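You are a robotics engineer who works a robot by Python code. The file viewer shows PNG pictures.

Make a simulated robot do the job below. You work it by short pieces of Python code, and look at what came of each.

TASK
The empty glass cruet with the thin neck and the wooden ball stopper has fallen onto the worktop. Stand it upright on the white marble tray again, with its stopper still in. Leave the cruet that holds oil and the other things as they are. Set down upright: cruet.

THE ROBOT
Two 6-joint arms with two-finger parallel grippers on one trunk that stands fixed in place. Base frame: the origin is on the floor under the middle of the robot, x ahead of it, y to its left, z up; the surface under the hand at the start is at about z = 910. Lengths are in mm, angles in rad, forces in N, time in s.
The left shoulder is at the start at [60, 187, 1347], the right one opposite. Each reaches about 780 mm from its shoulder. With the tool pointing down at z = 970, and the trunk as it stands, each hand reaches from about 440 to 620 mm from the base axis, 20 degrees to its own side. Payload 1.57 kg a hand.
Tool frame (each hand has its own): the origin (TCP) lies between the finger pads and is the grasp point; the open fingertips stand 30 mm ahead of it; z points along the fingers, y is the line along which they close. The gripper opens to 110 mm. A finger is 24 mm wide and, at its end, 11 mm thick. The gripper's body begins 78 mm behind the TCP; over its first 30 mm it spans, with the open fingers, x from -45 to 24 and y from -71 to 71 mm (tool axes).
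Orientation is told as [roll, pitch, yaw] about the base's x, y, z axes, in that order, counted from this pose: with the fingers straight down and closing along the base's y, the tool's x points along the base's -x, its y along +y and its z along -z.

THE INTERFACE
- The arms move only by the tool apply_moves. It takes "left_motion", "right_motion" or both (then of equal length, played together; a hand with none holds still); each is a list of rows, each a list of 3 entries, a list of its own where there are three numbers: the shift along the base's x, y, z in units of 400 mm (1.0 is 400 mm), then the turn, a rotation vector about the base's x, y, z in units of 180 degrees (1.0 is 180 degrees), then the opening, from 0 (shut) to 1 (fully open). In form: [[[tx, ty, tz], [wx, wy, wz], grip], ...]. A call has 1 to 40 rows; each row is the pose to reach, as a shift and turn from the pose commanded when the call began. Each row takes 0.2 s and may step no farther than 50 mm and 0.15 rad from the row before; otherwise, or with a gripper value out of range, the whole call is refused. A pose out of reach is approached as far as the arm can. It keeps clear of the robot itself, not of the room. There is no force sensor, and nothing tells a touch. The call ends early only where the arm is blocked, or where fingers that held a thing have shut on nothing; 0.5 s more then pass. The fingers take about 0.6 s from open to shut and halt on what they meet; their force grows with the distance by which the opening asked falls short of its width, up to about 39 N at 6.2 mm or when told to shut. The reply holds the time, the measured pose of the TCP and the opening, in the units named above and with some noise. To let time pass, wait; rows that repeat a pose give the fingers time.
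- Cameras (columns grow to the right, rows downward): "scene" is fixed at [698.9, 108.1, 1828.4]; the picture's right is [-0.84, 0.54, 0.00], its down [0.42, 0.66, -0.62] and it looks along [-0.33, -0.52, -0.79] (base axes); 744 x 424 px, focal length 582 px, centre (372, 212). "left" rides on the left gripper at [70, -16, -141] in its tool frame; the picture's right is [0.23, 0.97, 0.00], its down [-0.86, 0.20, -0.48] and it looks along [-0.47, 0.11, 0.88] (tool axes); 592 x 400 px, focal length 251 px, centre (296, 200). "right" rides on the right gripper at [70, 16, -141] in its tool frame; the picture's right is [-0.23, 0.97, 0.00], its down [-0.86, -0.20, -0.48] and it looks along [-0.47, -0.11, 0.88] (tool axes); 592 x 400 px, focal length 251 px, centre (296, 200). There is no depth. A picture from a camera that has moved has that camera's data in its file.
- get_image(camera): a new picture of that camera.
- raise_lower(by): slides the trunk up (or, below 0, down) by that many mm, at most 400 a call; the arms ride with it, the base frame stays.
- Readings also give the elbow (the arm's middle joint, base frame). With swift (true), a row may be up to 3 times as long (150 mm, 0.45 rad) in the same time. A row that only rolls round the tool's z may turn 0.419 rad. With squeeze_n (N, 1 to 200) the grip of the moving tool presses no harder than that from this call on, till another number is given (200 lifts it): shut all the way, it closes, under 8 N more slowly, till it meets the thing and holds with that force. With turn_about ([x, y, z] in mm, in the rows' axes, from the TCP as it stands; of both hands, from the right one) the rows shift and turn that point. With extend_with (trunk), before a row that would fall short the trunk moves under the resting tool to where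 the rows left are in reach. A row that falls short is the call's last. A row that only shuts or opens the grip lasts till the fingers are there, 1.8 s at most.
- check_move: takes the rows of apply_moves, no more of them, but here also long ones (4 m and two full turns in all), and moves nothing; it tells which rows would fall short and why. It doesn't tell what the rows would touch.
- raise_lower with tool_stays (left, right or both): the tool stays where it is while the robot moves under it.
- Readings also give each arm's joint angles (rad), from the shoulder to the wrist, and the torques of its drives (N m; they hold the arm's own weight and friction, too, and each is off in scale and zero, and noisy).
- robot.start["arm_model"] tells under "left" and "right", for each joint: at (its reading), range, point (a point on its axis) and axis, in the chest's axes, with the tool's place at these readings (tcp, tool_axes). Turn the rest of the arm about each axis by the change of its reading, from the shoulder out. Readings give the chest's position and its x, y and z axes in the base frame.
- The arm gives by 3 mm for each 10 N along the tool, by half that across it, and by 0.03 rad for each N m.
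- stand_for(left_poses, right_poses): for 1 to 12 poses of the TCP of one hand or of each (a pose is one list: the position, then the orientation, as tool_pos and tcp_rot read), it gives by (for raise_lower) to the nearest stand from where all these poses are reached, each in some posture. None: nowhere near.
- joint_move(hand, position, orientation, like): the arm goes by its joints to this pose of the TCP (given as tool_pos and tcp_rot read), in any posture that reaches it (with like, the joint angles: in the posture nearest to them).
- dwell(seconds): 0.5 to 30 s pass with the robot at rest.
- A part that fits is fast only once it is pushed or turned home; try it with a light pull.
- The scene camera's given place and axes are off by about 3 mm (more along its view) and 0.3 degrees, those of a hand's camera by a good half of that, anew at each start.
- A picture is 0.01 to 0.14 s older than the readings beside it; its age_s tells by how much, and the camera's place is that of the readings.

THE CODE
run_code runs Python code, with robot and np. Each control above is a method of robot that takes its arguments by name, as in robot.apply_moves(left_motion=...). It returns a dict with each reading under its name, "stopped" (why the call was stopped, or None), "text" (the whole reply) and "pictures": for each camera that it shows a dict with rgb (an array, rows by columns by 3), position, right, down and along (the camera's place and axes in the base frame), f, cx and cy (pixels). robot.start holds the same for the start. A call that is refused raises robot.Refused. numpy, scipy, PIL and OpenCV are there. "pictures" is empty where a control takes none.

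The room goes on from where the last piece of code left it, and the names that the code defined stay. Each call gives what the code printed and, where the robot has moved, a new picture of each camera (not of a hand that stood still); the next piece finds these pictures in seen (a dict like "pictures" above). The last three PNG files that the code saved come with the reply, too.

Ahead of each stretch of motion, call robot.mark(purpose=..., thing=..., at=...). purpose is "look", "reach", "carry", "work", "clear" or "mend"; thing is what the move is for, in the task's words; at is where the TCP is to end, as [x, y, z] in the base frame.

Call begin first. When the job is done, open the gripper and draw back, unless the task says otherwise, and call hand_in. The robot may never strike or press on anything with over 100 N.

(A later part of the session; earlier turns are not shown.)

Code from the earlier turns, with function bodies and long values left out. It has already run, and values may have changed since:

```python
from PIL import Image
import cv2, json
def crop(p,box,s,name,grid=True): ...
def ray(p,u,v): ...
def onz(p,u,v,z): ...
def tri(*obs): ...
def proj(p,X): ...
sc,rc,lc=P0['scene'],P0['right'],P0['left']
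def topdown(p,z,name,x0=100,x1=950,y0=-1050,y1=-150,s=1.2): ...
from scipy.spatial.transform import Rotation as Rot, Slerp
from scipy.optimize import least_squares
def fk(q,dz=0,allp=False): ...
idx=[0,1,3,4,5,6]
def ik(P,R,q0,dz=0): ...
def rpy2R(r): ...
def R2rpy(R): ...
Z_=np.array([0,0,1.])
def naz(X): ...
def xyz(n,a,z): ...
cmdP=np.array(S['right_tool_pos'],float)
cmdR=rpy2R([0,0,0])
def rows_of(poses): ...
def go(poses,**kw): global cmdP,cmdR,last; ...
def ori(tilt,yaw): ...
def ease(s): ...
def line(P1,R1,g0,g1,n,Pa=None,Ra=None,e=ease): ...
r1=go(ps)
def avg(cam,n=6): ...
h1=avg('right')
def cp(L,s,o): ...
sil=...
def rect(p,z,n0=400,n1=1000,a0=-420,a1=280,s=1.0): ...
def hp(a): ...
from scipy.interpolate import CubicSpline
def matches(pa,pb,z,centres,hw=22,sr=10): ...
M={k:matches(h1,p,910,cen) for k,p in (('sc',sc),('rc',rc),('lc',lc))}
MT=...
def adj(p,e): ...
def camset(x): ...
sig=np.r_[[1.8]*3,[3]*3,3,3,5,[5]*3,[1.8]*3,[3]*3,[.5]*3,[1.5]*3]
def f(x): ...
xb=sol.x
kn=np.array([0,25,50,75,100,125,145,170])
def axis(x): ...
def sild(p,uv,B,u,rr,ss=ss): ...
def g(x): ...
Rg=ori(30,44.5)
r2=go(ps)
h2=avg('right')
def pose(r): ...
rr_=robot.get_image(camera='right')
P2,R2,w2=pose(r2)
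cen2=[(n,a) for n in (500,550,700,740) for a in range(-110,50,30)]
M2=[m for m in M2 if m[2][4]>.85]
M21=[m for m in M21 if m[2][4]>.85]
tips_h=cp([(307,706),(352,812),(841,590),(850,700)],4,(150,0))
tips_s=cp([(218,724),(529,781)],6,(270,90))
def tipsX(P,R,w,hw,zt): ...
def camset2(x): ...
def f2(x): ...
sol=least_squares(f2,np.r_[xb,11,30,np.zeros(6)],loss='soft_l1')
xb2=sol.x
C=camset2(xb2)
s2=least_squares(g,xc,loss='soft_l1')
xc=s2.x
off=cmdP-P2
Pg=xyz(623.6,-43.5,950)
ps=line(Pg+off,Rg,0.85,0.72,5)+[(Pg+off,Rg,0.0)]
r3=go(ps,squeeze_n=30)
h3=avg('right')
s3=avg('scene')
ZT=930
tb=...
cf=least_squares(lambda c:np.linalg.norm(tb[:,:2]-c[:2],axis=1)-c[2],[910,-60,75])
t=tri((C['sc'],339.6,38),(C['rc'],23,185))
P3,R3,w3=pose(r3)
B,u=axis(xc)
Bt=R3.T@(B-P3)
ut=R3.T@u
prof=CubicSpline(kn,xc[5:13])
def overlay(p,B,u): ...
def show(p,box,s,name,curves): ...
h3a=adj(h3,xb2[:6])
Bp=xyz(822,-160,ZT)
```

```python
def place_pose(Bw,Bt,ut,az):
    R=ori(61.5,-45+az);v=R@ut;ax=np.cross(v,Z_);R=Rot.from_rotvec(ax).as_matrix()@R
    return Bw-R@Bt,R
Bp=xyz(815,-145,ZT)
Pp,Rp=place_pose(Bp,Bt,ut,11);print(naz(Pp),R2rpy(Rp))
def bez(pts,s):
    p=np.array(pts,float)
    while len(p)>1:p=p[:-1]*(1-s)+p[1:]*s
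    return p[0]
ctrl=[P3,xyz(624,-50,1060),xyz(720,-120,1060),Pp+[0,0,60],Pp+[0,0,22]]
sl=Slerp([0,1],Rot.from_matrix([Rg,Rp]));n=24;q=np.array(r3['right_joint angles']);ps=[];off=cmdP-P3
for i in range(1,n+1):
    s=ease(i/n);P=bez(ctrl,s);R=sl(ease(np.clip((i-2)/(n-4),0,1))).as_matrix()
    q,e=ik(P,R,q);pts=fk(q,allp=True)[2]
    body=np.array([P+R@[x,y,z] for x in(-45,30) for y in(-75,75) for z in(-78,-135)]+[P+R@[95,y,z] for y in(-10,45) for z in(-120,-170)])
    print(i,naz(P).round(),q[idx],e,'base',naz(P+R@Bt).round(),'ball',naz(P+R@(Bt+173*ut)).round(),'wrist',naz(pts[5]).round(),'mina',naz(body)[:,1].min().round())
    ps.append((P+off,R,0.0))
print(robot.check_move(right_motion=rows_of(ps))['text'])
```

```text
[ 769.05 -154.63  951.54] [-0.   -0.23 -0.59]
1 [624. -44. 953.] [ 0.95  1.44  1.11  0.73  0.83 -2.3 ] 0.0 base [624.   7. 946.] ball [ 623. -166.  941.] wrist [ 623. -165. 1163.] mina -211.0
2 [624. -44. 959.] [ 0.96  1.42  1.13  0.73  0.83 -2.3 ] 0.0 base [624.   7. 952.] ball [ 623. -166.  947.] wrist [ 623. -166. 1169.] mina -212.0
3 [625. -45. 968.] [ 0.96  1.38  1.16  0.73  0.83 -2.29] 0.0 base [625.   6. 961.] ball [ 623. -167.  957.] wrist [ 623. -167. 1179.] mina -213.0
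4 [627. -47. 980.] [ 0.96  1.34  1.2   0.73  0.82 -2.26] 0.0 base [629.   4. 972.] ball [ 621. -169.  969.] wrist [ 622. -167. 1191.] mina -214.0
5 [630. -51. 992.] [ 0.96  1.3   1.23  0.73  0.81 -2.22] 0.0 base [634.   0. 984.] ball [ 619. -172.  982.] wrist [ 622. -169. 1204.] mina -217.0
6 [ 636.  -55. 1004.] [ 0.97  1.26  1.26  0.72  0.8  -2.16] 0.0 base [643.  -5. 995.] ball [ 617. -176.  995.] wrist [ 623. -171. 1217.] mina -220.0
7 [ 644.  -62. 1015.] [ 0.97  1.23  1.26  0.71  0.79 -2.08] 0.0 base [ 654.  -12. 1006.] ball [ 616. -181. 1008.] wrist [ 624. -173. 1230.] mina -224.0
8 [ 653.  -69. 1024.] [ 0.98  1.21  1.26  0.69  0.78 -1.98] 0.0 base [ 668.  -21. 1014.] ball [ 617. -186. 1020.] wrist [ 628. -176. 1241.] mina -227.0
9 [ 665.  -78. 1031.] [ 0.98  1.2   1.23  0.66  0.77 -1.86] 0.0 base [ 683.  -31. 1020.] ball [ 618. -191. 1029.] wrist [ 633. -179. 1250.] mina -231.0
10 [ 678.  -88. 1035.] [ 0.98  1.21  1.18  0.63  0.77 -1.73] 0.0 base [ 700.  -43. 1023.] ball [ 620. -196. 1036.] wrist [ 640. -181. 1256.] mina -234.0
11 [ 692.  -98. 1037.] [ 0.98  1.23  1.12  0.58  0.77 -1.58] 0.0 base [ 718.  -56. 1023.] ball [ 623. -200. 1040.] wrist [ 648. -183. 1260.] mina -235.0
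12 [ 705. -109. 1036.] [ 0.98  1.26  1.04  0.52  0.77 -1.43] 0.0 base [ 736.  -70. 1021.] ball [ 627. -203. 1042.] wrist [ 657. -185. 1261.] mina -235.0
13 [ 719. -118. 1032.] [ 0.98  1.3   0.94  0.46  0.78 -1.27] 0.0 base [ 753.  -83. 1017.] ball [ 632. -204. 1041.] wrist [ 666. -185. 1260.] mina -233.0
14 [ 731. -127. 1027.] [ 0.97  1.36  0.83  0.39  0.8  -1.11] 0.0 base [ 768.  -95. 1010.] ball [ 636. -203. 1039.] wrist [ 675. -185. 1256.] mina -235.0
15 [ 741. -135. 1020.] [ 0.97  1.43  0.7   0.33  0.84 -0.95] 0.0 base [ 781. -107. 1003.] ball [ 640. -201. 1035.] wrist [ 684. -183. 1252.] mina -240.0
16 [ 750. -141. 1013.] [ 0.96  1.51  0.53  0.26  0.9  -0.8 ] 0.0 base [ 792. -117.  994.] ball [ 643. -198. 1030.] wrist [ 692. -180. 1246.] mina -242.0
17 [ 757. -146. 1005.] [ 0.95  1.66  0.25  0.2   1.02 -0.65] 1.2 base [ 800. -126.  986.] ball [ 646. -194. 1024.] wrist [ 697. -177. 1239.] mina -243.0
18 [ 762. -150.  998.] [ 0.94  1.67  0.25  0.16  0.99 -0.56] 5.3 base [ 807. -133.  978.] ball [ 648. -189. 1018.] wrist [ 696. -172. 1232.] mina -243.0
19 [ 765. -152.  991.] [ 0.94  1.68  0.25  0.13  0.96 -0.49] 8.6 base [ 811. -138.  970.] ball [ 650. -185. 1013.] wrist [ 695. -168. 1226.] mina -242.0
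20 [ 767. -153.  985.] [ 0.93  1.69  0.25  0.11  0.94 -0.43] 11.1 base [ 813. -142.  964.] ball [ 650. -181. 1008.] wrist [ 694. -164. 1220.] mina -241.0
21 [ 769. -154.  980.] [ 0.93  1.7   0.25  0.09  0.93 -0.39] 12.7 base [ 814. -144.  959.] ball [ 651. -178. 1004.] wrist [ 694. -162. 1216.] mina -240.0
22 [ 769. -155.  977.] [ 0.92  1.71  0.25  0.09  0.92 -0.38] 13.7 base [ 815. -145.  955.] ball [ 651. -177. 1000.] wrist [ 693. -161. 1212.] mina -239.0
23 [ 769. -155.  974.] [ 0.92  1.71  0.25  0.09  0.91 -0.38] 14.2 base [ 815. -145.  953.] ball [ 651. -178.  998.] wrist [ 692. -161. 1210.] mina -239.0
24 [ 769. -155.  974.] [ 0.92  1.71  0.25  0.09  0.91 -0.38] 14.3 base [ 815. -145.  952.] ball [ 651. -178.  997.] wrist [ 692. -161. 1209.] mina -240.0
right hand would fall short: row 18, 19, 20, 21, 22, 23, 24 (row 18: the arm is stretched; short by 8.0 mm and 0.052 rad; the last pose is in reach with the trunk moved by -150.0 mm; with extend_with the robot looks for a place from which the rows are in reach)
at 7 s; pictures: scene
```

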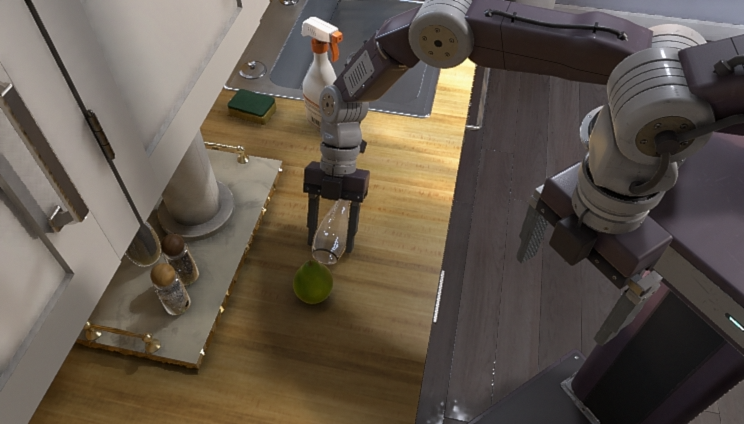

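```python
def place_pose(Bw,Bt,ut,az):
    R=ori(61.5,-45+az)@np.diag([-1.,-1,1])
    for _ in range(3): R=Rot.from_rotvec(np.cross(R@ut,Z_)).as_matrix()@R
    assert (R@ut)[2]>0.99999
    return Bw-R@Bt,R
Bp=xyz(815,-157,ZT);AZ=-22
Pp,Rp=place_pose(Bp,Bt,ut,AZ);print(naz(Pp),R2rpy(Rp),naz(Rp.T))
ctrl=[P3,xyz(624,-55,1060),xyz(690,-150,1060),Pp+xyz(-15,0,60),Pp+[0,0,22]]
def plan(n=26,lead=0.5):
    # tip the neck up about the closing axis, and spin about the cruet's own axis a little later
    u0=Rg@ut;ax=np.cross(u0,Z_);ang=np.arccos(u0@Z_);ax/=np.linalg.norm(ax)
    Ru=Rot.from_rotvec(ax*ang).as_matrix()@Rg;psi=Rot.from_matrix(Rp@Ru.T).as_rotvec()[2]
    q=np.array(r3['right_joint angles']);ps=[];Rprev=Rg
    for i in range(1,n+1):
        s=ease(i/n);P=bez(ctrl,s);k=ease(np.clip((i-1)/(n-3),0,1));k1=k+lead*k*(1-k);k2=k-lead*k*(1-k)
        R=Rot.from_rotvec(ax*ang*k1).as_matrix()@Rg@Rot.from_rotvec(ut*psi*k2).as_matrix()
        q,e=ik(P,R,q);pts=fk(q,allp=True)[2]
        body=np.array([P+R@[x,y,z] for x in(-45,30) for y in(-75,75) for z in(-78,-135)]+[P+R@[95,y,z] for y in(-10,45) for z in(-120,-170)]+[P+R@[x,y,30] for x in(-12,12) for y in(-42,42)])
        nb=naz(body)
        print(i,naz(P).round(),q[idx],e,'dR %.2f'%Rot.from_matrix(R@Rprev.T).magnitude(),'base',naz(P+R@Bt).round(),'ball',naz(P+R@(Bt+173*ut)).round(),'wr',naz(pts[5]).round(),'mina',nb[:,1].min().round(),'towel',(np.linalg.norm(nb[:,:2]-[896,-54],axis=1).min()-53).round(),'pear',np.linalg.norm(nb-[628,62,990],axis=1).min().round())
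        ps.append((P+off,R,0.0));Rprev=R
    return ps
ps=plan(26,0.3)
print(robot.check_move(right_motion=rows_of(ps))['text'])
```

```text
[ 807.26 -153.31  980.93] [-0.01  1.07  1.97] [[ 0.44 -0.18  0.88]
 [-0.37 -0.93 -0.  ]
 [ 0.82 -0.33 -0.48]]
1 [624. -44. 952.] [ 0.95  1.44  1.11  0.73  0.83 -2.3 ] 0.0 dR 0.00 base [624.   7. 945.] ball [ 623. -166.  941.] wr [ 623. -165. 1163.] mina -211.0 towel 144.0 pear 106.0
2 [624. -45. 958.] [ 0.95  1.41  1.14  0.73  0.82 -2.3 ] 0.0 dR 0.01 base [624.   7. 950.] ball [ 623. -166.  948.] wr [ 622. -164. 1170.] mina -211.0 towel 145.0 pear 104.0
3 [625. -46. 966.] [ 0.94  1.36  1.2   0.72  0.77 -2.29] 0.0 dR 0.04 base [624.   5. 956.] ball [ 624. -168.  960.] wr [ 620. -158. 1181.] mina -209.0 towel 145.0 pear 103.0
4 [626. -48. 976.] [ 0.92  1.3   1.28  0.69  0.71 -2.28] 0.0 dR 0.06 base [626.   2. 964.] ball [ 625. -171.  976.] wr [ 616. -149. 1197.] mina -205.0 towel 146.0 pear 102.0
5 [628. -52. 987.] [ 0.9   1.23  1.36  0.65  0.63 -2.24] 0.0 dR 0.07 base [628.  -3. 972.] ball [ 627. -174.  995.] wr [ 612. -138. 1214.] mina -201.0 towel 147.0 pear 105.0
6 [631. -57. 999.] [ 0.87  1.17  1.43  0.58  0.54 -2.18] 0.0 dR 0.09 base [632.  -9. 979.] ball [ 631. -178. 1017.] wr [ 607. -124. 1231.] mina -196.0 towel 148.0 pear 109.0
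7 [ 636.  -64. 1010.] [ 0.83  1.11  1.48  0.46  0.46 -2.07] 0.0 dR 0.10 base [637. -18. 986.] ball [ 636. -183. 1039.] wr [ 603. -110. 1246.] mina -191.0 towel 148.0 pear 115.0
8 [ 643.  -72. 1020.] [ 0.8   1.07  1.53  0.26  0.38 -1.9 ] 0.0 dR 0.11 base [644. -29. 992.] ball [ 643. -187. 1061.] wr [ 599.  -95. 1258.] mina -186.0 towel 145.0 pear 125.0
9 [ 651.  -81. 1029.] [ 0.77  1.04  1.56 -0.03  0.31 -1.64] 0.0 dR 0.12 base [653. -41. 996.] ball [ 652. -192. 1081.] wr [ 596.  -80. 1265.] mina -180.0 towel 140.0 pear 137.0
10 [ 662.  -91. 1035.] [ 0.73  1.03  1.57 -0.42  0.28 -1.29] 0.0 dR 0.13 base [664. -55. 999.] ball [ 663. -195. 1100.] wr [ 593.  -67. 1267.] mina -180.0 towel 133.0 pear 152.0
11 [ 674. -101. 1040.] [ 0.71  1.04  1.57 -0.85  0.29 -0.93] 0.0 dR 0.13 base [ 677.  -69. 1000.] ball [ 676. -198. 1116.] wr [ 592.  -56. 1265.] mina -180.0 towel 125.0 pear 164.0
12 [ 688. -111. 1044.] [ 0.69  1.06  1.56 -1.2   0.33 -0.64] 0.0 dR 0.13 base [ 691.  -83. 1000.] ball [ 691. -199. 1129.] wr [ 591.  -47. 1257.] mina -180.0 towel 113.0 pear 167.0
13 [ 702. -121. 1045.] [ 0.67  1.09  1.54 -1.47  0.39 -0.46] 0.0 dR 0.13 base [706. -97. 999.] ball [ 706. -198. 1139.] wr [ 591.  -41. 1246.] mina -180.0 towel 102.0 pear 171.0
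14 [ 717. -129. 1044.] [ 0.66  1.14  1.51 -1.67  0.45 -0.35] 0.0 dR 0.13 base [ 722. -110.  997.] ball [ 722. -197. 1146.] wr [ 592.  -37. 1232.] mina -180.0 towel 91.0 pear 173.0
15 [ 733. -136. 1043.] [ 0.66  1.19  1.47 -1.83  0.51 -0.29] 0.0 dR 0.12 base [ 738. -121.  994.] ball [ 737. -194. 1150.] wr [ 594.  -37. 1216.] mina -181.0 towel 80.0 pear 170.0
16 [ 747. -142. 1040.] [ 0.67  1.24  1.43 -1.97  0.56 -0.26] 0.0 dR 0.12 base [ 753. -130.  990.] ball [ 753. -189. 1152.] wr [ 596.  -39. 1200.] mina -189.0 towel 70.0 pear 161.0
17 [ 761. -146. 1036.] [ 0.68  1.29  1.38 -2.09  0.6  -0.25] 0.0 dR 0.11 base [ 767. -138.  985.] ball [ 767. -184. 1152.] wr [ 598.  -43. 1185.] mina -196.0 towel 61.0 pear 151.0
18 [ 772. -149. 1031.] [ 0.69  1.34  1.34 -2.19  0.63 -0.26] 0.0 dR 0.10 base [ 779. -144.  980.] ball [ 779. -179. 1150.] wr [ 600.  -48. 1170.] mina -200.0 towel 54.0 pear 143.0
19 [ 783. -151. 1026.] [ 0.71  1.39  1.29 -2.28  0.64 -0.27] 0.0 dR 0.09 base [ 790. -149.  975.] ball [ 789. -173. 1146.] wr [ 602.  -54. 1157.] mina -202.0 towel 48.0 pear 137.0
20 [ 791. -152. 1021.] [ 0.72  1.43  1.25 -2.36  0.65 -0.28] 0.0 dR 0.08 base [ 798. -152.  970.] ball [ 798. -168. 1142.] wr [ 604.  -60. 1146.] mina -204.0 towel 42.0 pear 133.0
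21 [ 797. -153. 1017.] [ 0.73  1.46  1.21 -2.42  0.66 -0.29] 0.0 dR 0.06 base [ 804. -154.  965.] ball [ 804. -164. 1138.] wr [ 605.  -66. 1137.] mina -204.0 towel 38.0 pear 130.0
22 [ 801. -153. 1012.] [ 0.74  1.49  1.18 -2.47  0.65 -0.3 ] 0.0 dR 0.05 base [ 809. -156.  961.] ball [ 809. -160. 1134.] wr [ 606.  -70. 1130.] mina -204.0 towel 35.0 pear 128.0
23 [ 804. -153. 1008.] [ 0.75  1.51  1.15 -2.5   0.65 -0.31] 0.0 dR 0.03 base [ 812. -157.  957.] ball [ 812. -158. 1130.] wr [ 607.  -73. 1125.] mina -204.0 towel 33.0 pear 128.0
24 [ 806. -153. 1005.] [ 0.75  1.52  1.13 -2.51  0.65 -0.32] 0.0 dR 0.01 base [ 814. -157.  955.] ball [ 814. -157. 1128.] wr [ 608.  -74. 1122.] mina -204.0 towel 32.0 pear 127.0
25 [ 807. -153. 1004.] [ 0.75  1.53  1.12 -2.51  0.64 -0.32] 0.0 dR 0.00 base [ 815. -157.  953.] ball [ 815. -157. 1126.] wr [ 609.  -74. 1120.] mina -204.0 towel 31.0 pear 127.0
26 [ 807. -153. 1003.] [ 0.75  1.54  1.11 -2.5   0.64 -0.32] 0.0 dR 0.00 base [ 815. -157.  952.] ball [ 815. -157. 1125.] wr [ 609.  -74. 1119.] mina -204.0 towel 31.0 pear 127.0
every row is in reach
at 7 s; pictures: scene
```

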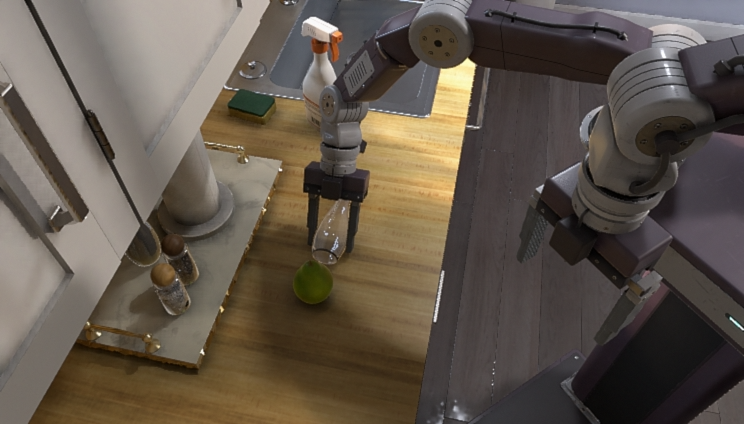

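```python
import io,contextlib
with contextlib.redirect_stdout(io.StringIO()) as o: ps=plan(26,0.5)
print('\n'.join(o.getvalue().splitlines()[6:20:2]))
ck=robot.check_move(right_motion=rows_of(ps))['text'];print(ck)
assert ck.startswith('every')
robot.mark(purpose='carry',thing='empty glass cruet',at=Pp.tolist())
r4=go(ps)
h4=avg('right');s4=avg('scene')
P4,R4,w4=pose(r4)
h4a=adj(h4,xb2[:6]);s4a=adj(s4,xb2[6:12])
show(h4a,(150,0,450,260),4,'a.png',overlay(h4a,P4+R4@Bt,R4@ut))
show(s4a,(200,70,320,200),8,'b.png',overlay(s4a,P4+R4@Bt,R4@ut))
crop(s4a,(200,70,320,200),8,'c.png')
```

```text
7 [ 636.  -64. 1010.] [ 0.81  1.12  1.45  0.31  0.49 -1.91] 0.0 dR 0.11 base [637. -19. 984.] ball [ 636. -181. 1044.] wr [ 610.  -99. 1249.] mina -184.0 towel 145.0 pear 116.0
9 [ 651.  -81. 1029.] [ 0.73  1.06  1.49 -0.21  0.41 -1.43] 0.0 dR 0.13 base [653. -43. 994.] ball [ 652. -188. 1088.] wr [ 606.  -64. 1267.] mina -172.0 towel 135.0 pear 139.0
11 [ 674. -101. 1040.] [ 0.66  1.07  1.49 -0.81  0.44 -0.93] 0.0 dR 0.13 base [676. -72. 998.] ball [ 676. -192. 1123.] wr [ 603.  -35. 1263.] mina -168.0 towel 120.0 pear 158.0
13 [ 702. -121. 1045.] [ 0.63  1.14  1.45 -1.28  0.52 -0.61] 0.0 dR 0.13 base [ 706. -101.  997.] ball [ 705. -191. 1145.] wr [ 603.  -20. 1242.] mina -166.0 towel 103.0 pear 165.0
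15 [ 733. -136. 1043.] [ 0.62  1.23  1.39 -1.64  0.6  -0.46] 0.0 dR 0.12 base [ 737. -125.  992.] ball [ 737. -186. 1154.] wr [ 603.  -18. 1211.] mina -182.0 towel 81.0 pear 165.0
17 [ 761. -146. 1036.] [ 0.65  1.32  1.32 -1.94  0.65 -0.38] 0.0 dR 0.11 base [ 766. -141.  985.] ball [ 766. -178. 1154.] wr [ 604.  -29. 1180.] mina -196.0 towel 62.0 pear 147.0
19 [ 783. -151. 1026.] [ 0.69  1.41  1.25 -2.19  0.67 -0.35] 0.0 dR 0.09 base [ 789. -151.  975.] ball [ 789. -169. 1147.] wr [ 605.  -45. 1155.] mina -203.0 towel 49.0 pear 134.0
every row is in reach
time: 12.4
left_tool_pos: [342.4, -51.6, 1294.4]
left_tcp_rot: [0.001, 0.001, 0.001]
left_width: 109.8
left_joint angles: [-0.7, 0.323, 0.0, 1.66, 0.0, 1.159, 0.7]
left_joint torques: [0.57, -8.36, 0.19, -4.63, 0.0, 0.02, -0.02]
left_elbow: [153.5, 109.8, 1605.4]
right_tool_pos: [463.1, -678.8, 1002.2]
right_tcp_rot: [-0.008, 1.065, 1.967]
right_width: 61.5
right_joint angles: [0.745, 1.522, 0.0, 1.14, -2.505, 0.649, -0.316]
right_joint torques: [0.1, -15.98, 0.23, -3.38, -0.27, 1.38, 0.04]
right_elbow: [272.7, -381.8, 1327.5]
right joints allow a turn about the tool's z of: [3.316, -2.618]
trunk travel left (down, up): [-875.0, 115.0]
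chest position: [0.6, -3.8, 1346.3]
chest axes: [[1.0, 0.0, -0.0013], [0.0, 1.0, 0.002], [0.0013, -0.002, 1.0]]
cmd [ 462.46 -680.26 1001.43] [-0.007, 1.073, 1.966]
at 12 s; pictures: scene, right, a.png, b.png, c.png
```

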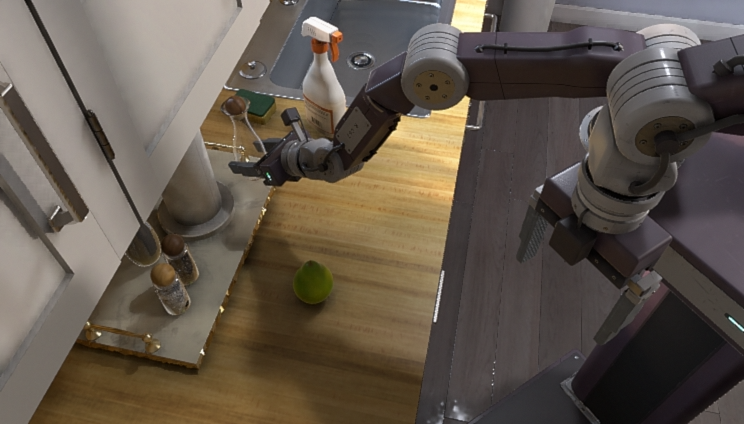

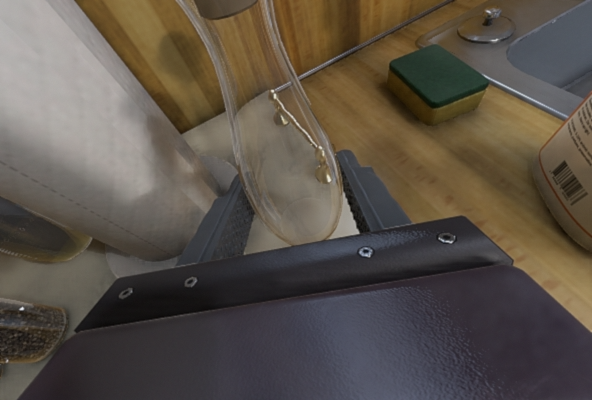

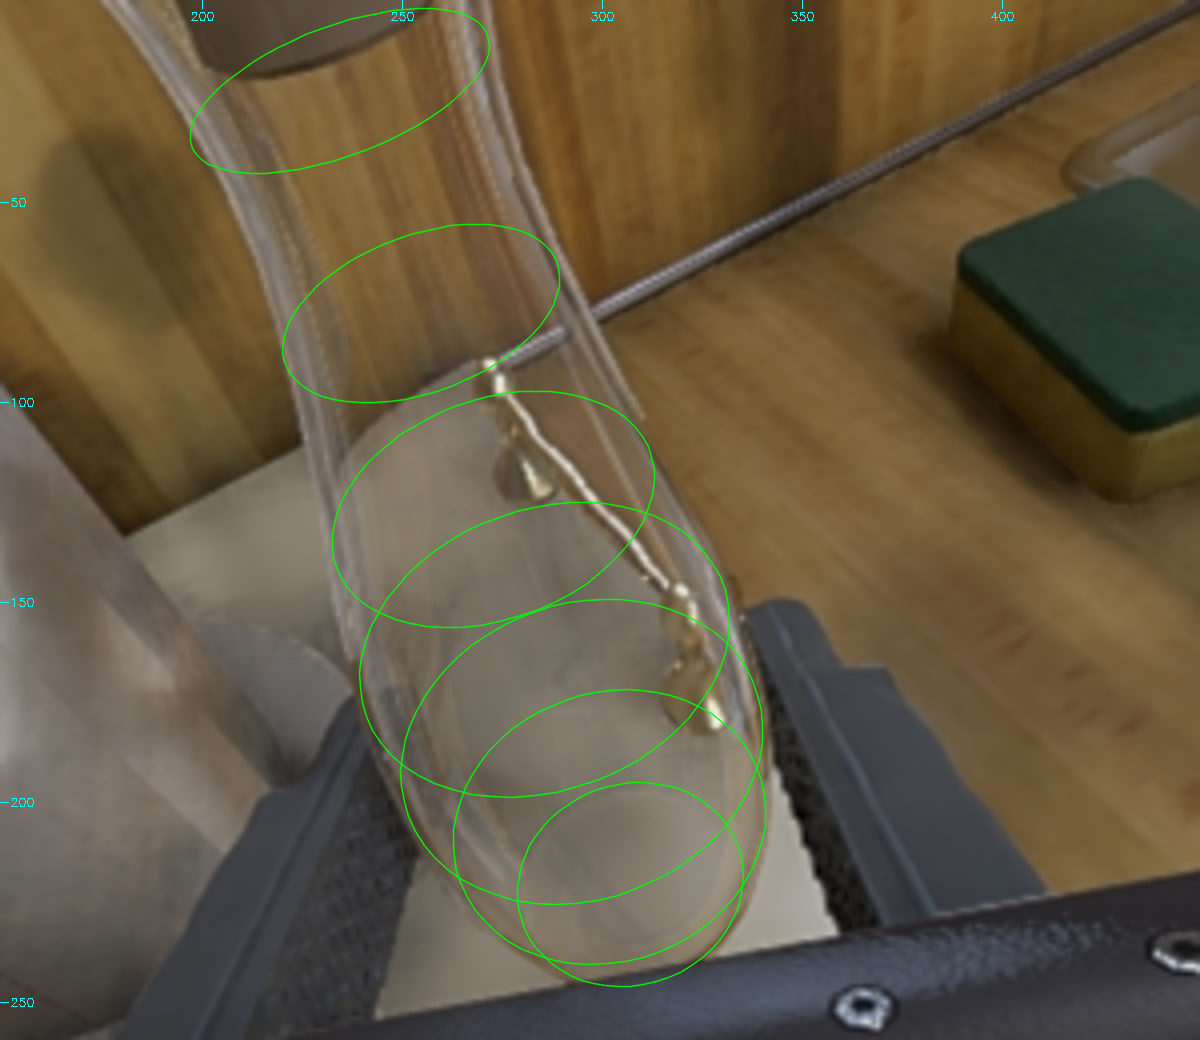

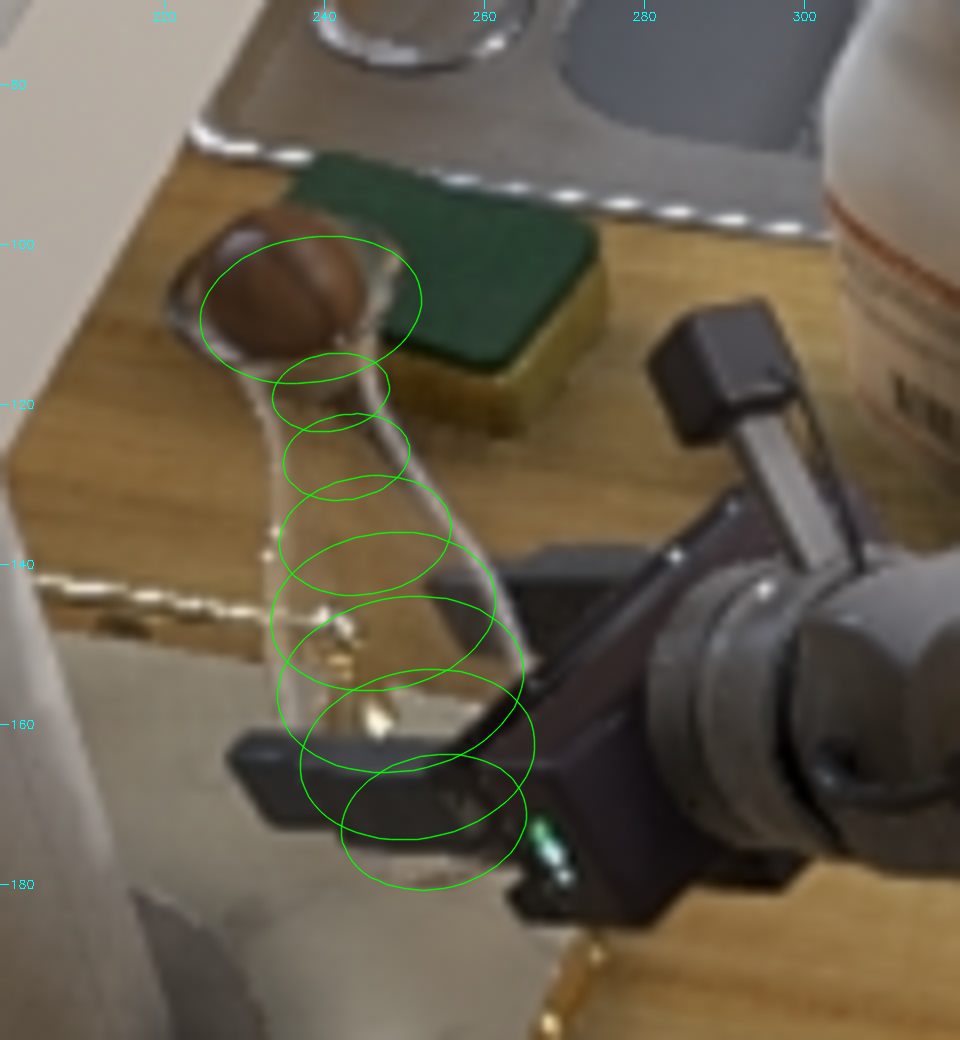

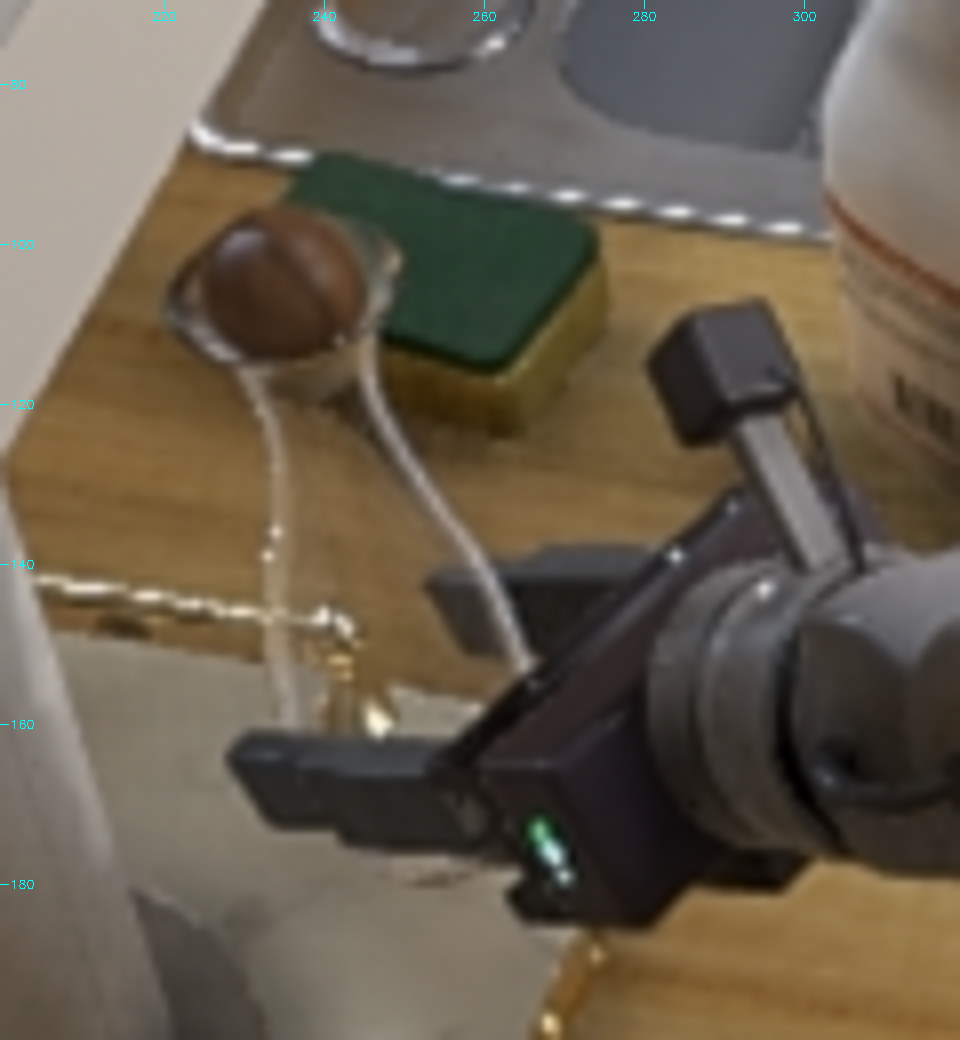

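```python
sil4={'h':cp([(103,0),(150,60),(195,135),(235,215),(265,300),(290,400),(310,500),(330,590),(350,680),(385,780),(440,880),(510,945),(487,10),(497,80),(520,160),(560,250),(600,325),(645,415),(700,520),(745,610),(770,720),(768,820),(740,905)],4,(150,0)),
's':cp([(250,400),(268,445),(268,500),(263,560),(263,620),(272,690),(378,345),(385,400),(420,460),(465,530),(505,595),(530,650),(430,886)],8,(200,70))}
sil3=cp([(60,0),(130,80),(200,180),(255,285),(290,390),(315,500),(332,600),(355,720),(400,820),(460,915),(487,10),(503,120),(540,230),(590,335),(655,440),(715,550),(755,650),(772,770),(750,890)],4,(150,0))
def campose(P,R):
    Rc=R2.T@np.array([C['h2'][k] for k in('right','down','along')]).T;pc=R2.T@(C['h2']['position']-P2)
    q=dict(h4);q['position']=P+R@pc;q['right'],q['down'],q['along']=(R@Rc).T;return q
for hh,PP,RR in((h2,P2,R2),(h3,P3,R3),(h4,P4,R4)): print(RR.T@(hh['position']-PP),(RR.T@hh['along']).round(4).tolist())
# tool pose from the averaged camera readings
Rc0=R2.T@np.array([h2[k] for k in('right','down','along')]).T;pc0=R2.T@(h2['position']-P2)
def toolfrom(h):
    R=Rot.from_matrix(np.array([h[k] for k in('right','down','along')]).T@Rc0.T).as_matrix();return h['position']-R@pc0,R
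P4b,R4b=toolfrom(h4);print(P4b,P4,R2rpy(R4b).round(3).tolist())
prof2=lambda s:prof(s)+0.5
ballS=(tri((C['sc'],347.5,188.5),(C['rc'],220.3,158.3),(C['h1'],208.5,20.5))[0]-B)@u;print('ball s',ballS)
def g4(x):
    Bw=xyz(*x[:3]);uw=xyz(x[3],x[4],1);uw/=np.linalg.norm(uw)
    r=[2*sild(h4a,uv,Bw,uw,prof2) for uv in sil4['h']]+[sild(s4a,uv,Bw,uw,prof2) for uv in sil4['s']]
    r+=list(2*(proj(s4a,Bw+ballS*uw)-cp([283,283],8,(200,70))))
    return np.array(r)
s4f=least_squares(g4,[815,-157,952,0,0],loss='soft_l1');x4=s4f.x;print(x4.round(4).tolist(),np.std(s4f.fun),s4f.fun[-2:])
B4=xyz(*x4[:3]);u4=xyz(x4[3],x4[4],1);u4/=np.linalg.norm(u4)
print('in tool',R4b.T@(B4-P4b),(R4b.T@u4).round(3).tolist())
def g3(x):
    Bw,uw=axis(x);return np.array([sild(h3a,uv,Bw,uw,prof2) for uv in sil3])
x3=least_squares(g3,xc[:5]).x;P3b,R3b=toolfrom(h3);B3,u3=axis(x3);print(x3.round(3).tolist(),R3b.T@(B3-P3b),(R3b.T@u3).round(3).tolist())
show(h4a,(150,0,450,260),4,'a.png',overlay(h4a,B4,u4))
show(s4a,(200,70,320,200),8,'b.png',overlay(s4a,B4,u4))
```

```text
[  69.13   16.57 -141.81] [-0.4661, -0.1091, 0.878]
[  71.28   16.59 -141.64] [-0.4657, -0.1081, 0.8783]
[  69.49   16.9  -142.17] [-0.4659, -0.1084, 0.8781]
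[ 462.63 -678.88 1002.69] [ 463.1 -678.8 1002.2] [-0.01, 1.065, 1.963]
ball s 172.16394836451386
[812.0559, -155.4176, 954.0801, 0.0558, -0.0165] 2.824690149965739 [0.63 0.16]
in tool [-39.87   0.72  28.34] [0.901, -0.01, -0.433]
[624.337, 5.269, 943.296, -0.009, -0.025] [-41.07   0.09  30.35] [0.881, -0.004, -0.474]
at 12 s; pictures: a.png, b.png
```

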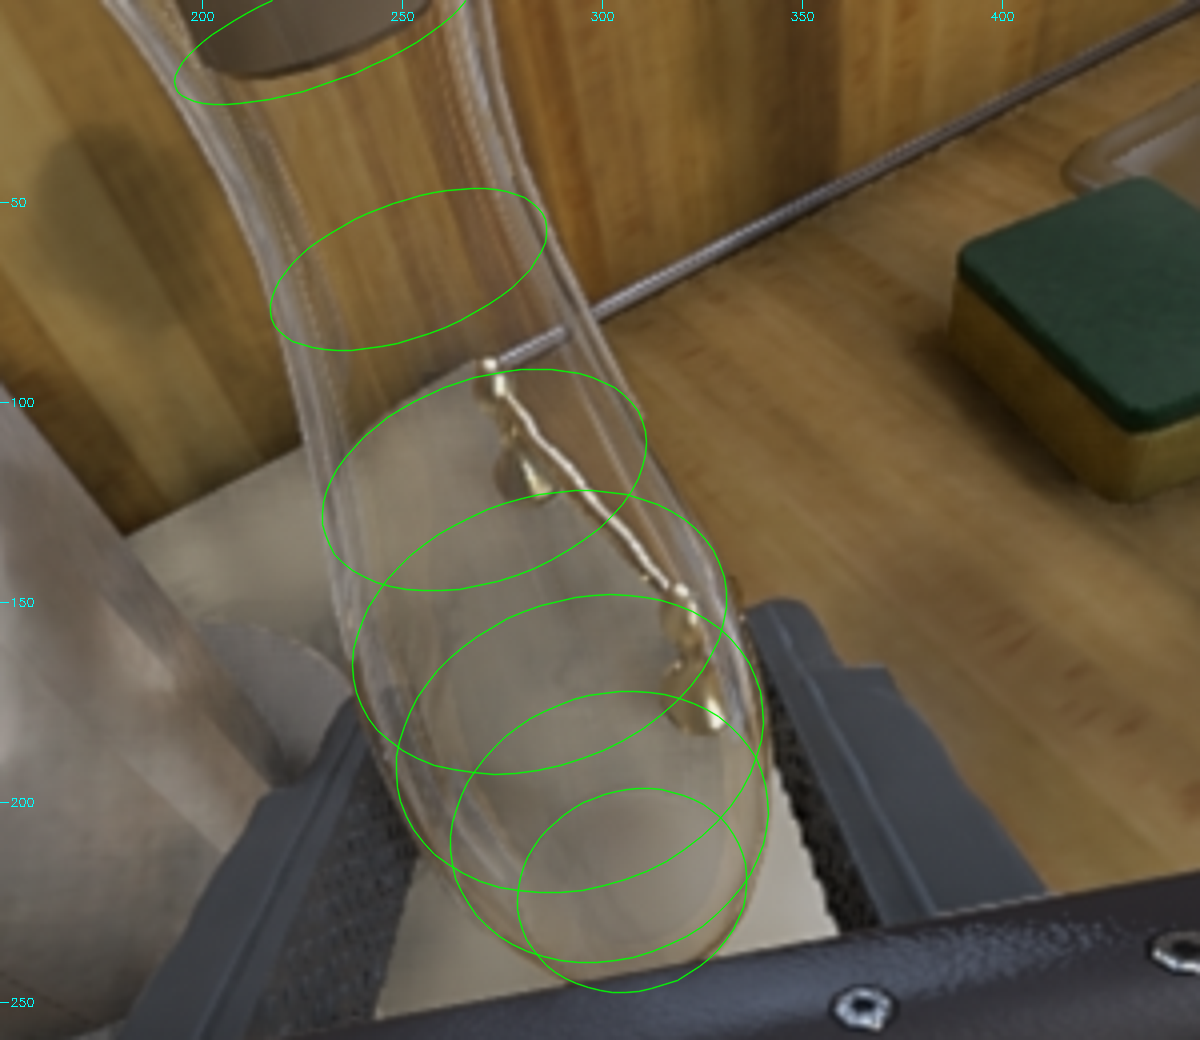

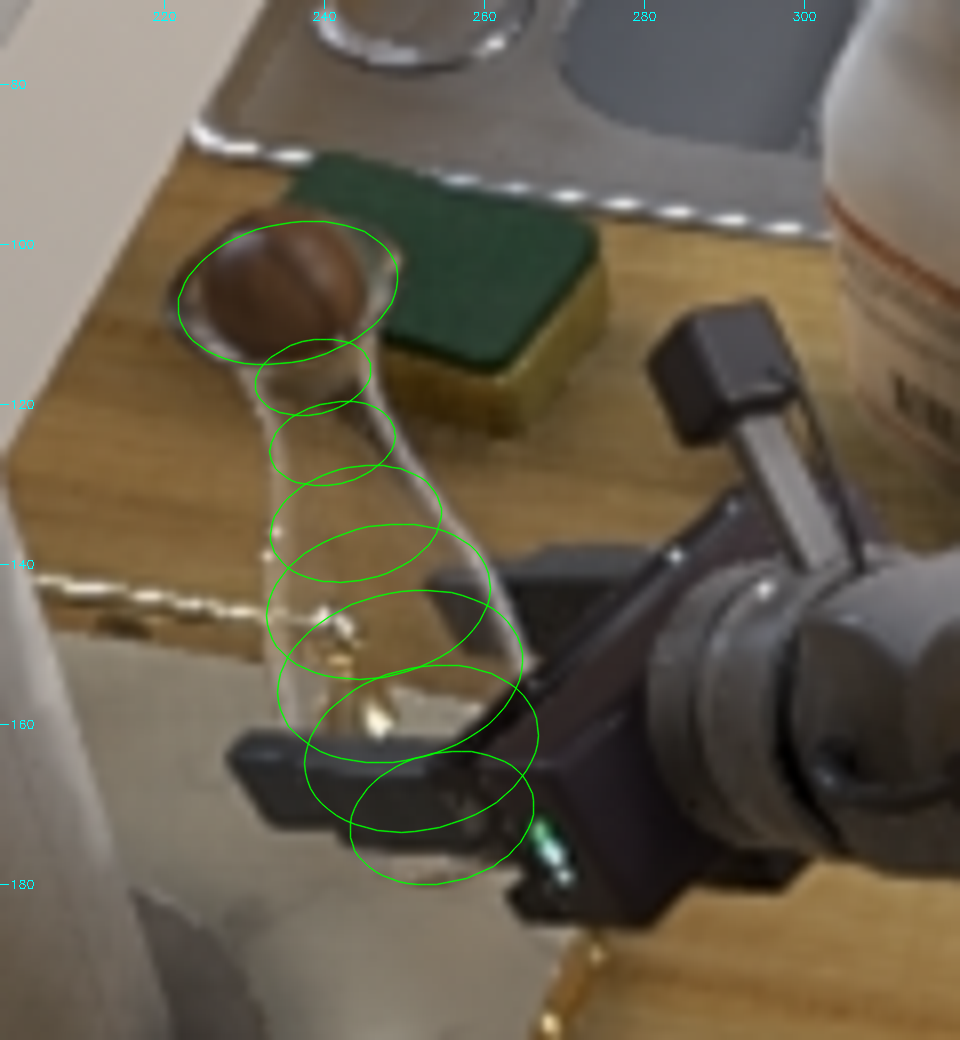

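```python
dR=Rot.from_rotvec(0.9*np.cross(u4,Z_)).as_matrix()
Bgoal=xyz(815,-157,ZT-0.7)
Pn=Bgoal+dR@(P4b-B4)
Pc=cmdP+(Pn-P4b);Rc=dR@cmdR
print(naz(Pn),naz(Pn-P4b))
robot.mark(purpose='carry',thing='empty glass cruet',at=Pn.tolist())
r5=go(line(Pc,Rc,0,0,6,e=lambda s:np.sin(s*np.pi/2)))
h5=avg('right');s5=avg('scene');P5,R5=toolfrom(h5);print(P5,Pn)
h5a=adj(h5,xb2[:6]);s5a=adj(s5,xb2[6:12])
Bg=xyz(815,-157,ZT)
show(h5a,(150,0,450,260),4,'a.png',overlay(h5a,Bg,Z_))
show(s5a,(200,70,320,200),8,'b.png',overlay(s5a,Bg,Z_))
```

```text
[ 807.69 -153.78  977.56] [  0.51  -0.87 -25.13]
time: 13.9
left_tool_pos: [341.3, -50.7, 1292.2]
left_tcp_rot: [0.001, 0.001, 0.001]
left_width: 109.8
left_joint angles: [-0.702, 0.326, 0.0, 1.656, 0.0, 1.159, 0.702]
left_joint torques: [0.22, -8.07, 0.04, -4.52, 0.02, 0.0, 0.01]
left_elbow: [155.2, 107.5, 1605.2]
right_tool_pos: [462.6, -680.5, 979.9]
right_tcp_rot: [-0.018, 1.13, 1.952]
right_width: 61.5
right_joint angles: [0.742, 1.651, 0.0, 1.007, -2.529, 0.707, -0.291]
right_joint torques: [0.38, -11.97, 0.08, -2.15, 0.18, 0.29, -0.06]
right_elbow: [268.2, -376.4, 1289.3]
right joints allow a turn about the tool's z of: [3.316, -2.618]
trunk travel left (down, up): [-875.0, 115.0]
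chest position: [1.0, -1.9, 1347.0]
chest axes: [[1.0, 0.0001, -0.0008], [-0.0001, 1.0, 0.001], [0.0008, -0.001, 1.0]]
cmd [ 462.21 -681.24  976.3 ] [-0.019, 1.125, 1.955]
[ 463.73 -680.07  980.66] [ 462.38 -679.86  977.56]
at 14 s; pictures: scene, right, a.png, b.png
```

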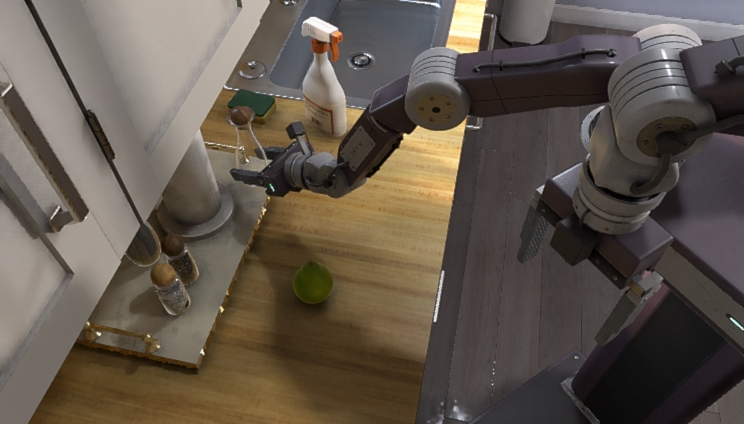

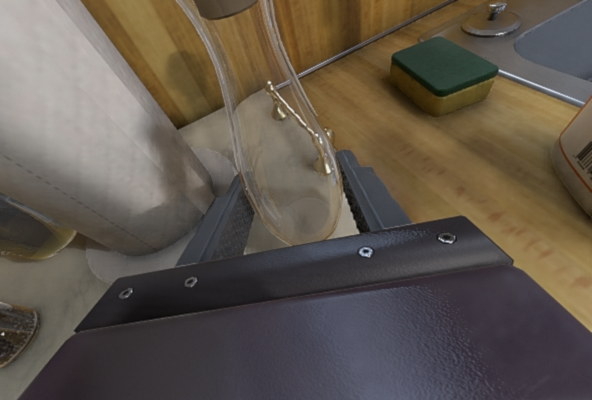

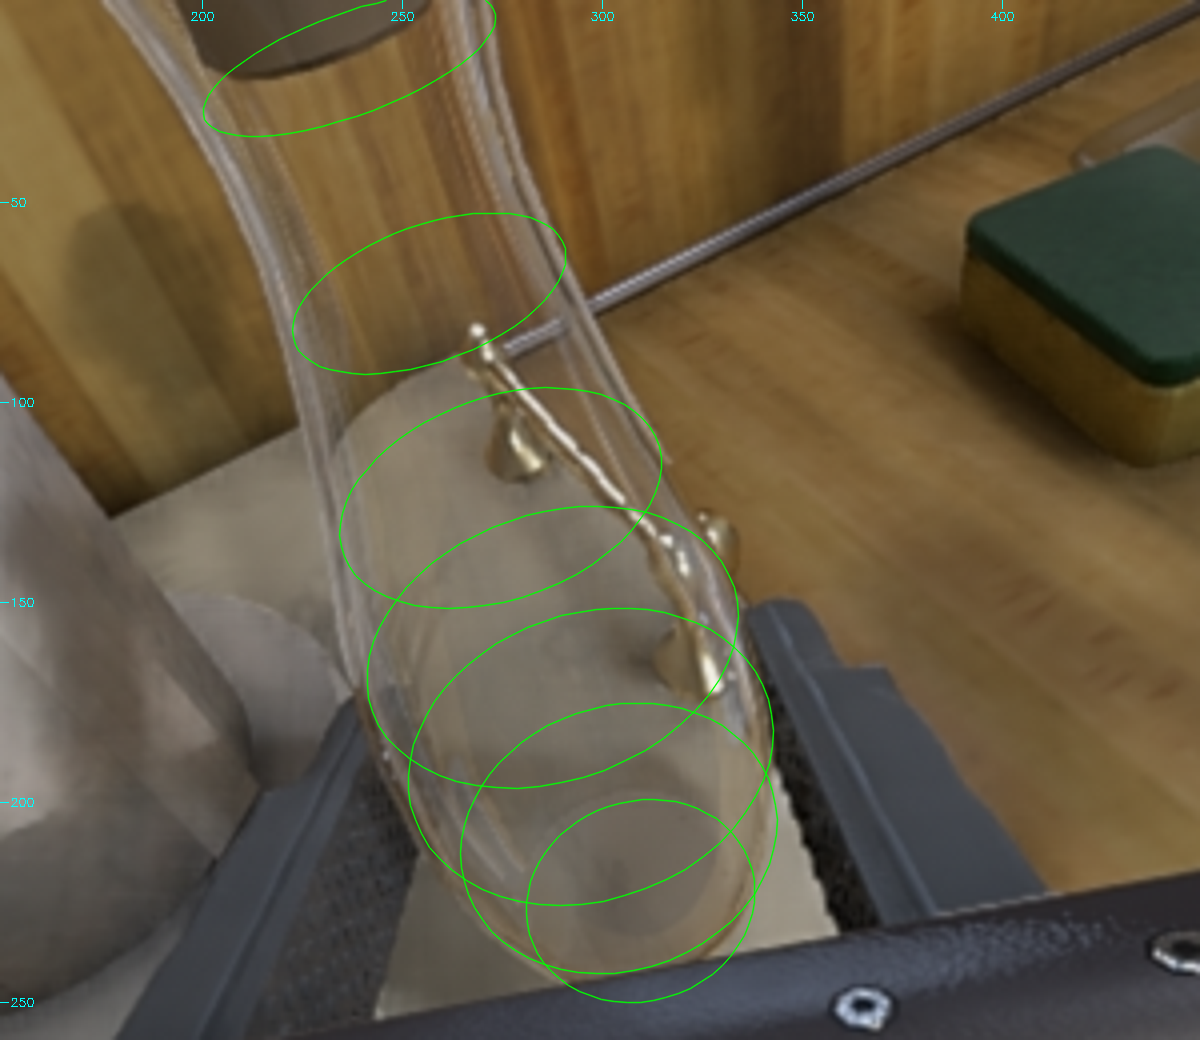

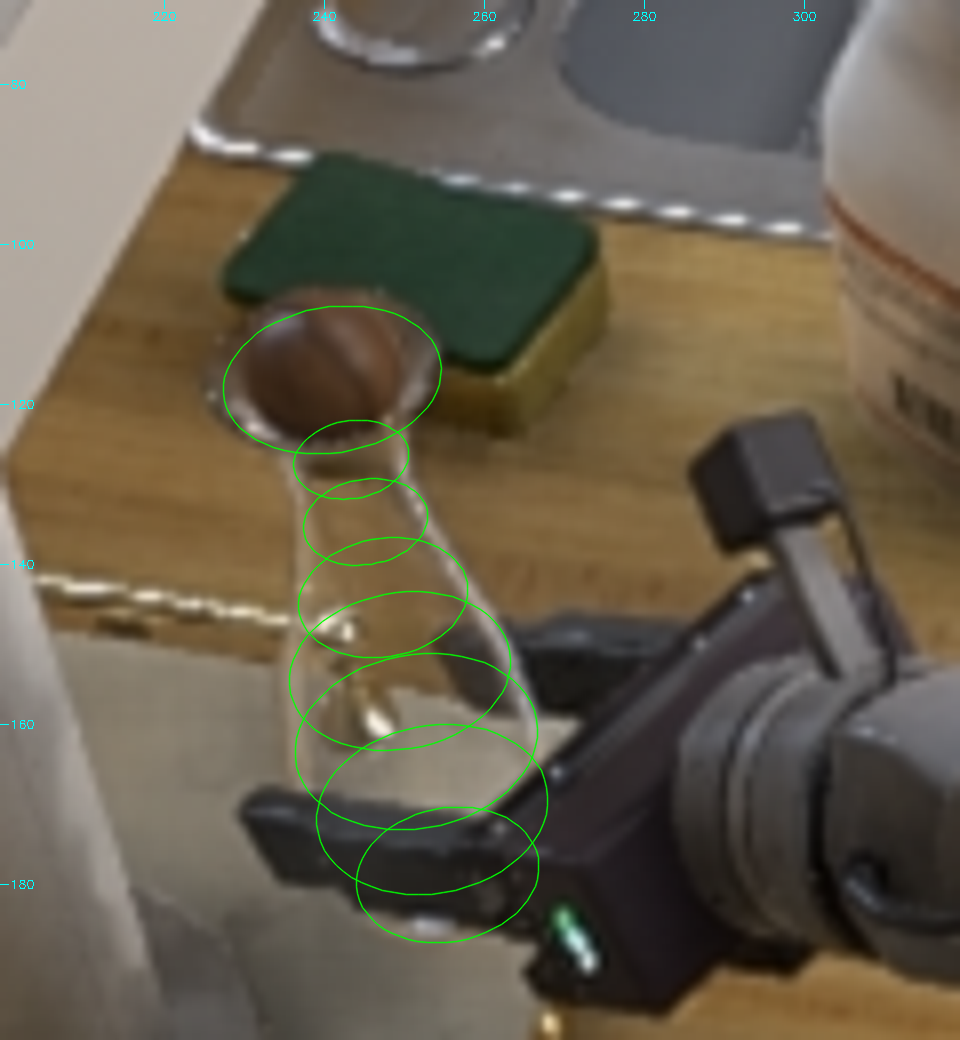

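```python
gopen=0.76
Pe=cmdP-165*cmdR[:,2]+[0,0,25]
cb=[cmdP,cmdP-90*cmdR[:,2],Pe]
ps=[(cmdP.copy(),cmdR,gopen)]+[(bez(cb,ease(i/8)),cmdR,gopen+(1-gopen)*np.clip((i-4)/4,0,1)) for i in range(1,9)]
print(naz(Pe),ik(Pe,cmdR,r5['right_joint angles']))
ck=robot.check_move(right_motion=rows_of(ps))['text'];print(ck)
assert ck.startswith('every')
robot.mark(purpose='clear',thing='empty glass cruet',at=Pe.tolist())
r6=go(ps)
s6=avg('scene');h6=avg('right')
crop(s6,(120,60,380,320),4,'a.png')
d=np.abs(s6['rgb'].astype(int)-sc['rgb'].astype(int)).clip(0,85).astype(np.uint8)*3
crop(d,(50,0,420,400),2,'b.png')
show(adj(h6,xb2[:6]),(150,0,450,260),3,'c.png',overlay(adj(h6,xb2[:6]),Bg,Z_))
```

```text
[ 670.28  -99.71 1072.47] (array([ 0.55,  1.17,  0.  ,  2.01, -2.54,  1.15,  0.03]), 0.0)
every row is in reach
time: 16.4
left_tool_pos: [342.1, -50.1, 1294.3]
left_tcp_rot: [0.001, 0.001, 0.001]
left_width: 109.8
left_joint angles: [-0.702, 0.326, 0.0, 1.656, 0.0, 1.161, 0.702]
left_joint torques: [0.46, -8.61, 0.12, -3.97, 0.05, -0.06, 0.0]
left_elbow: [155.2, 107.5, 1605.2]
right_tool_pos: [404.1, -544.5, 1071.2]
right_tcp_rot: [-0.012, 1.121, 1.961]
right_width: 109.8
right_joint angles: [0.541, 1.161, 0.0, 2.023, -2.529, 1.159, 0.033]
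right_joint torques: [-0.19, -11.73, 0.12, -1.21, 0.16, 1.19, -0.05]
right_elbow: [295.8, -329.8, 1430.3]
right joints allow a turn about the tool's z of: [2.967, -2.967]
trunk travel left (down, up): [-875.0, 115.0]
chest position: [1.9, -1.3, 1347.8]
chest axes: [[1.0, 0.0, -0.0011], [0.0, 1.0, 0.0014], [0.0011, -0.0014, 1.0]]
cmd [ 403.45 -544.46 1072.47] [-0.019, 1.125, 1.955]
at 16 s; pictures: scene, right, a.png, b.png, c.png
```

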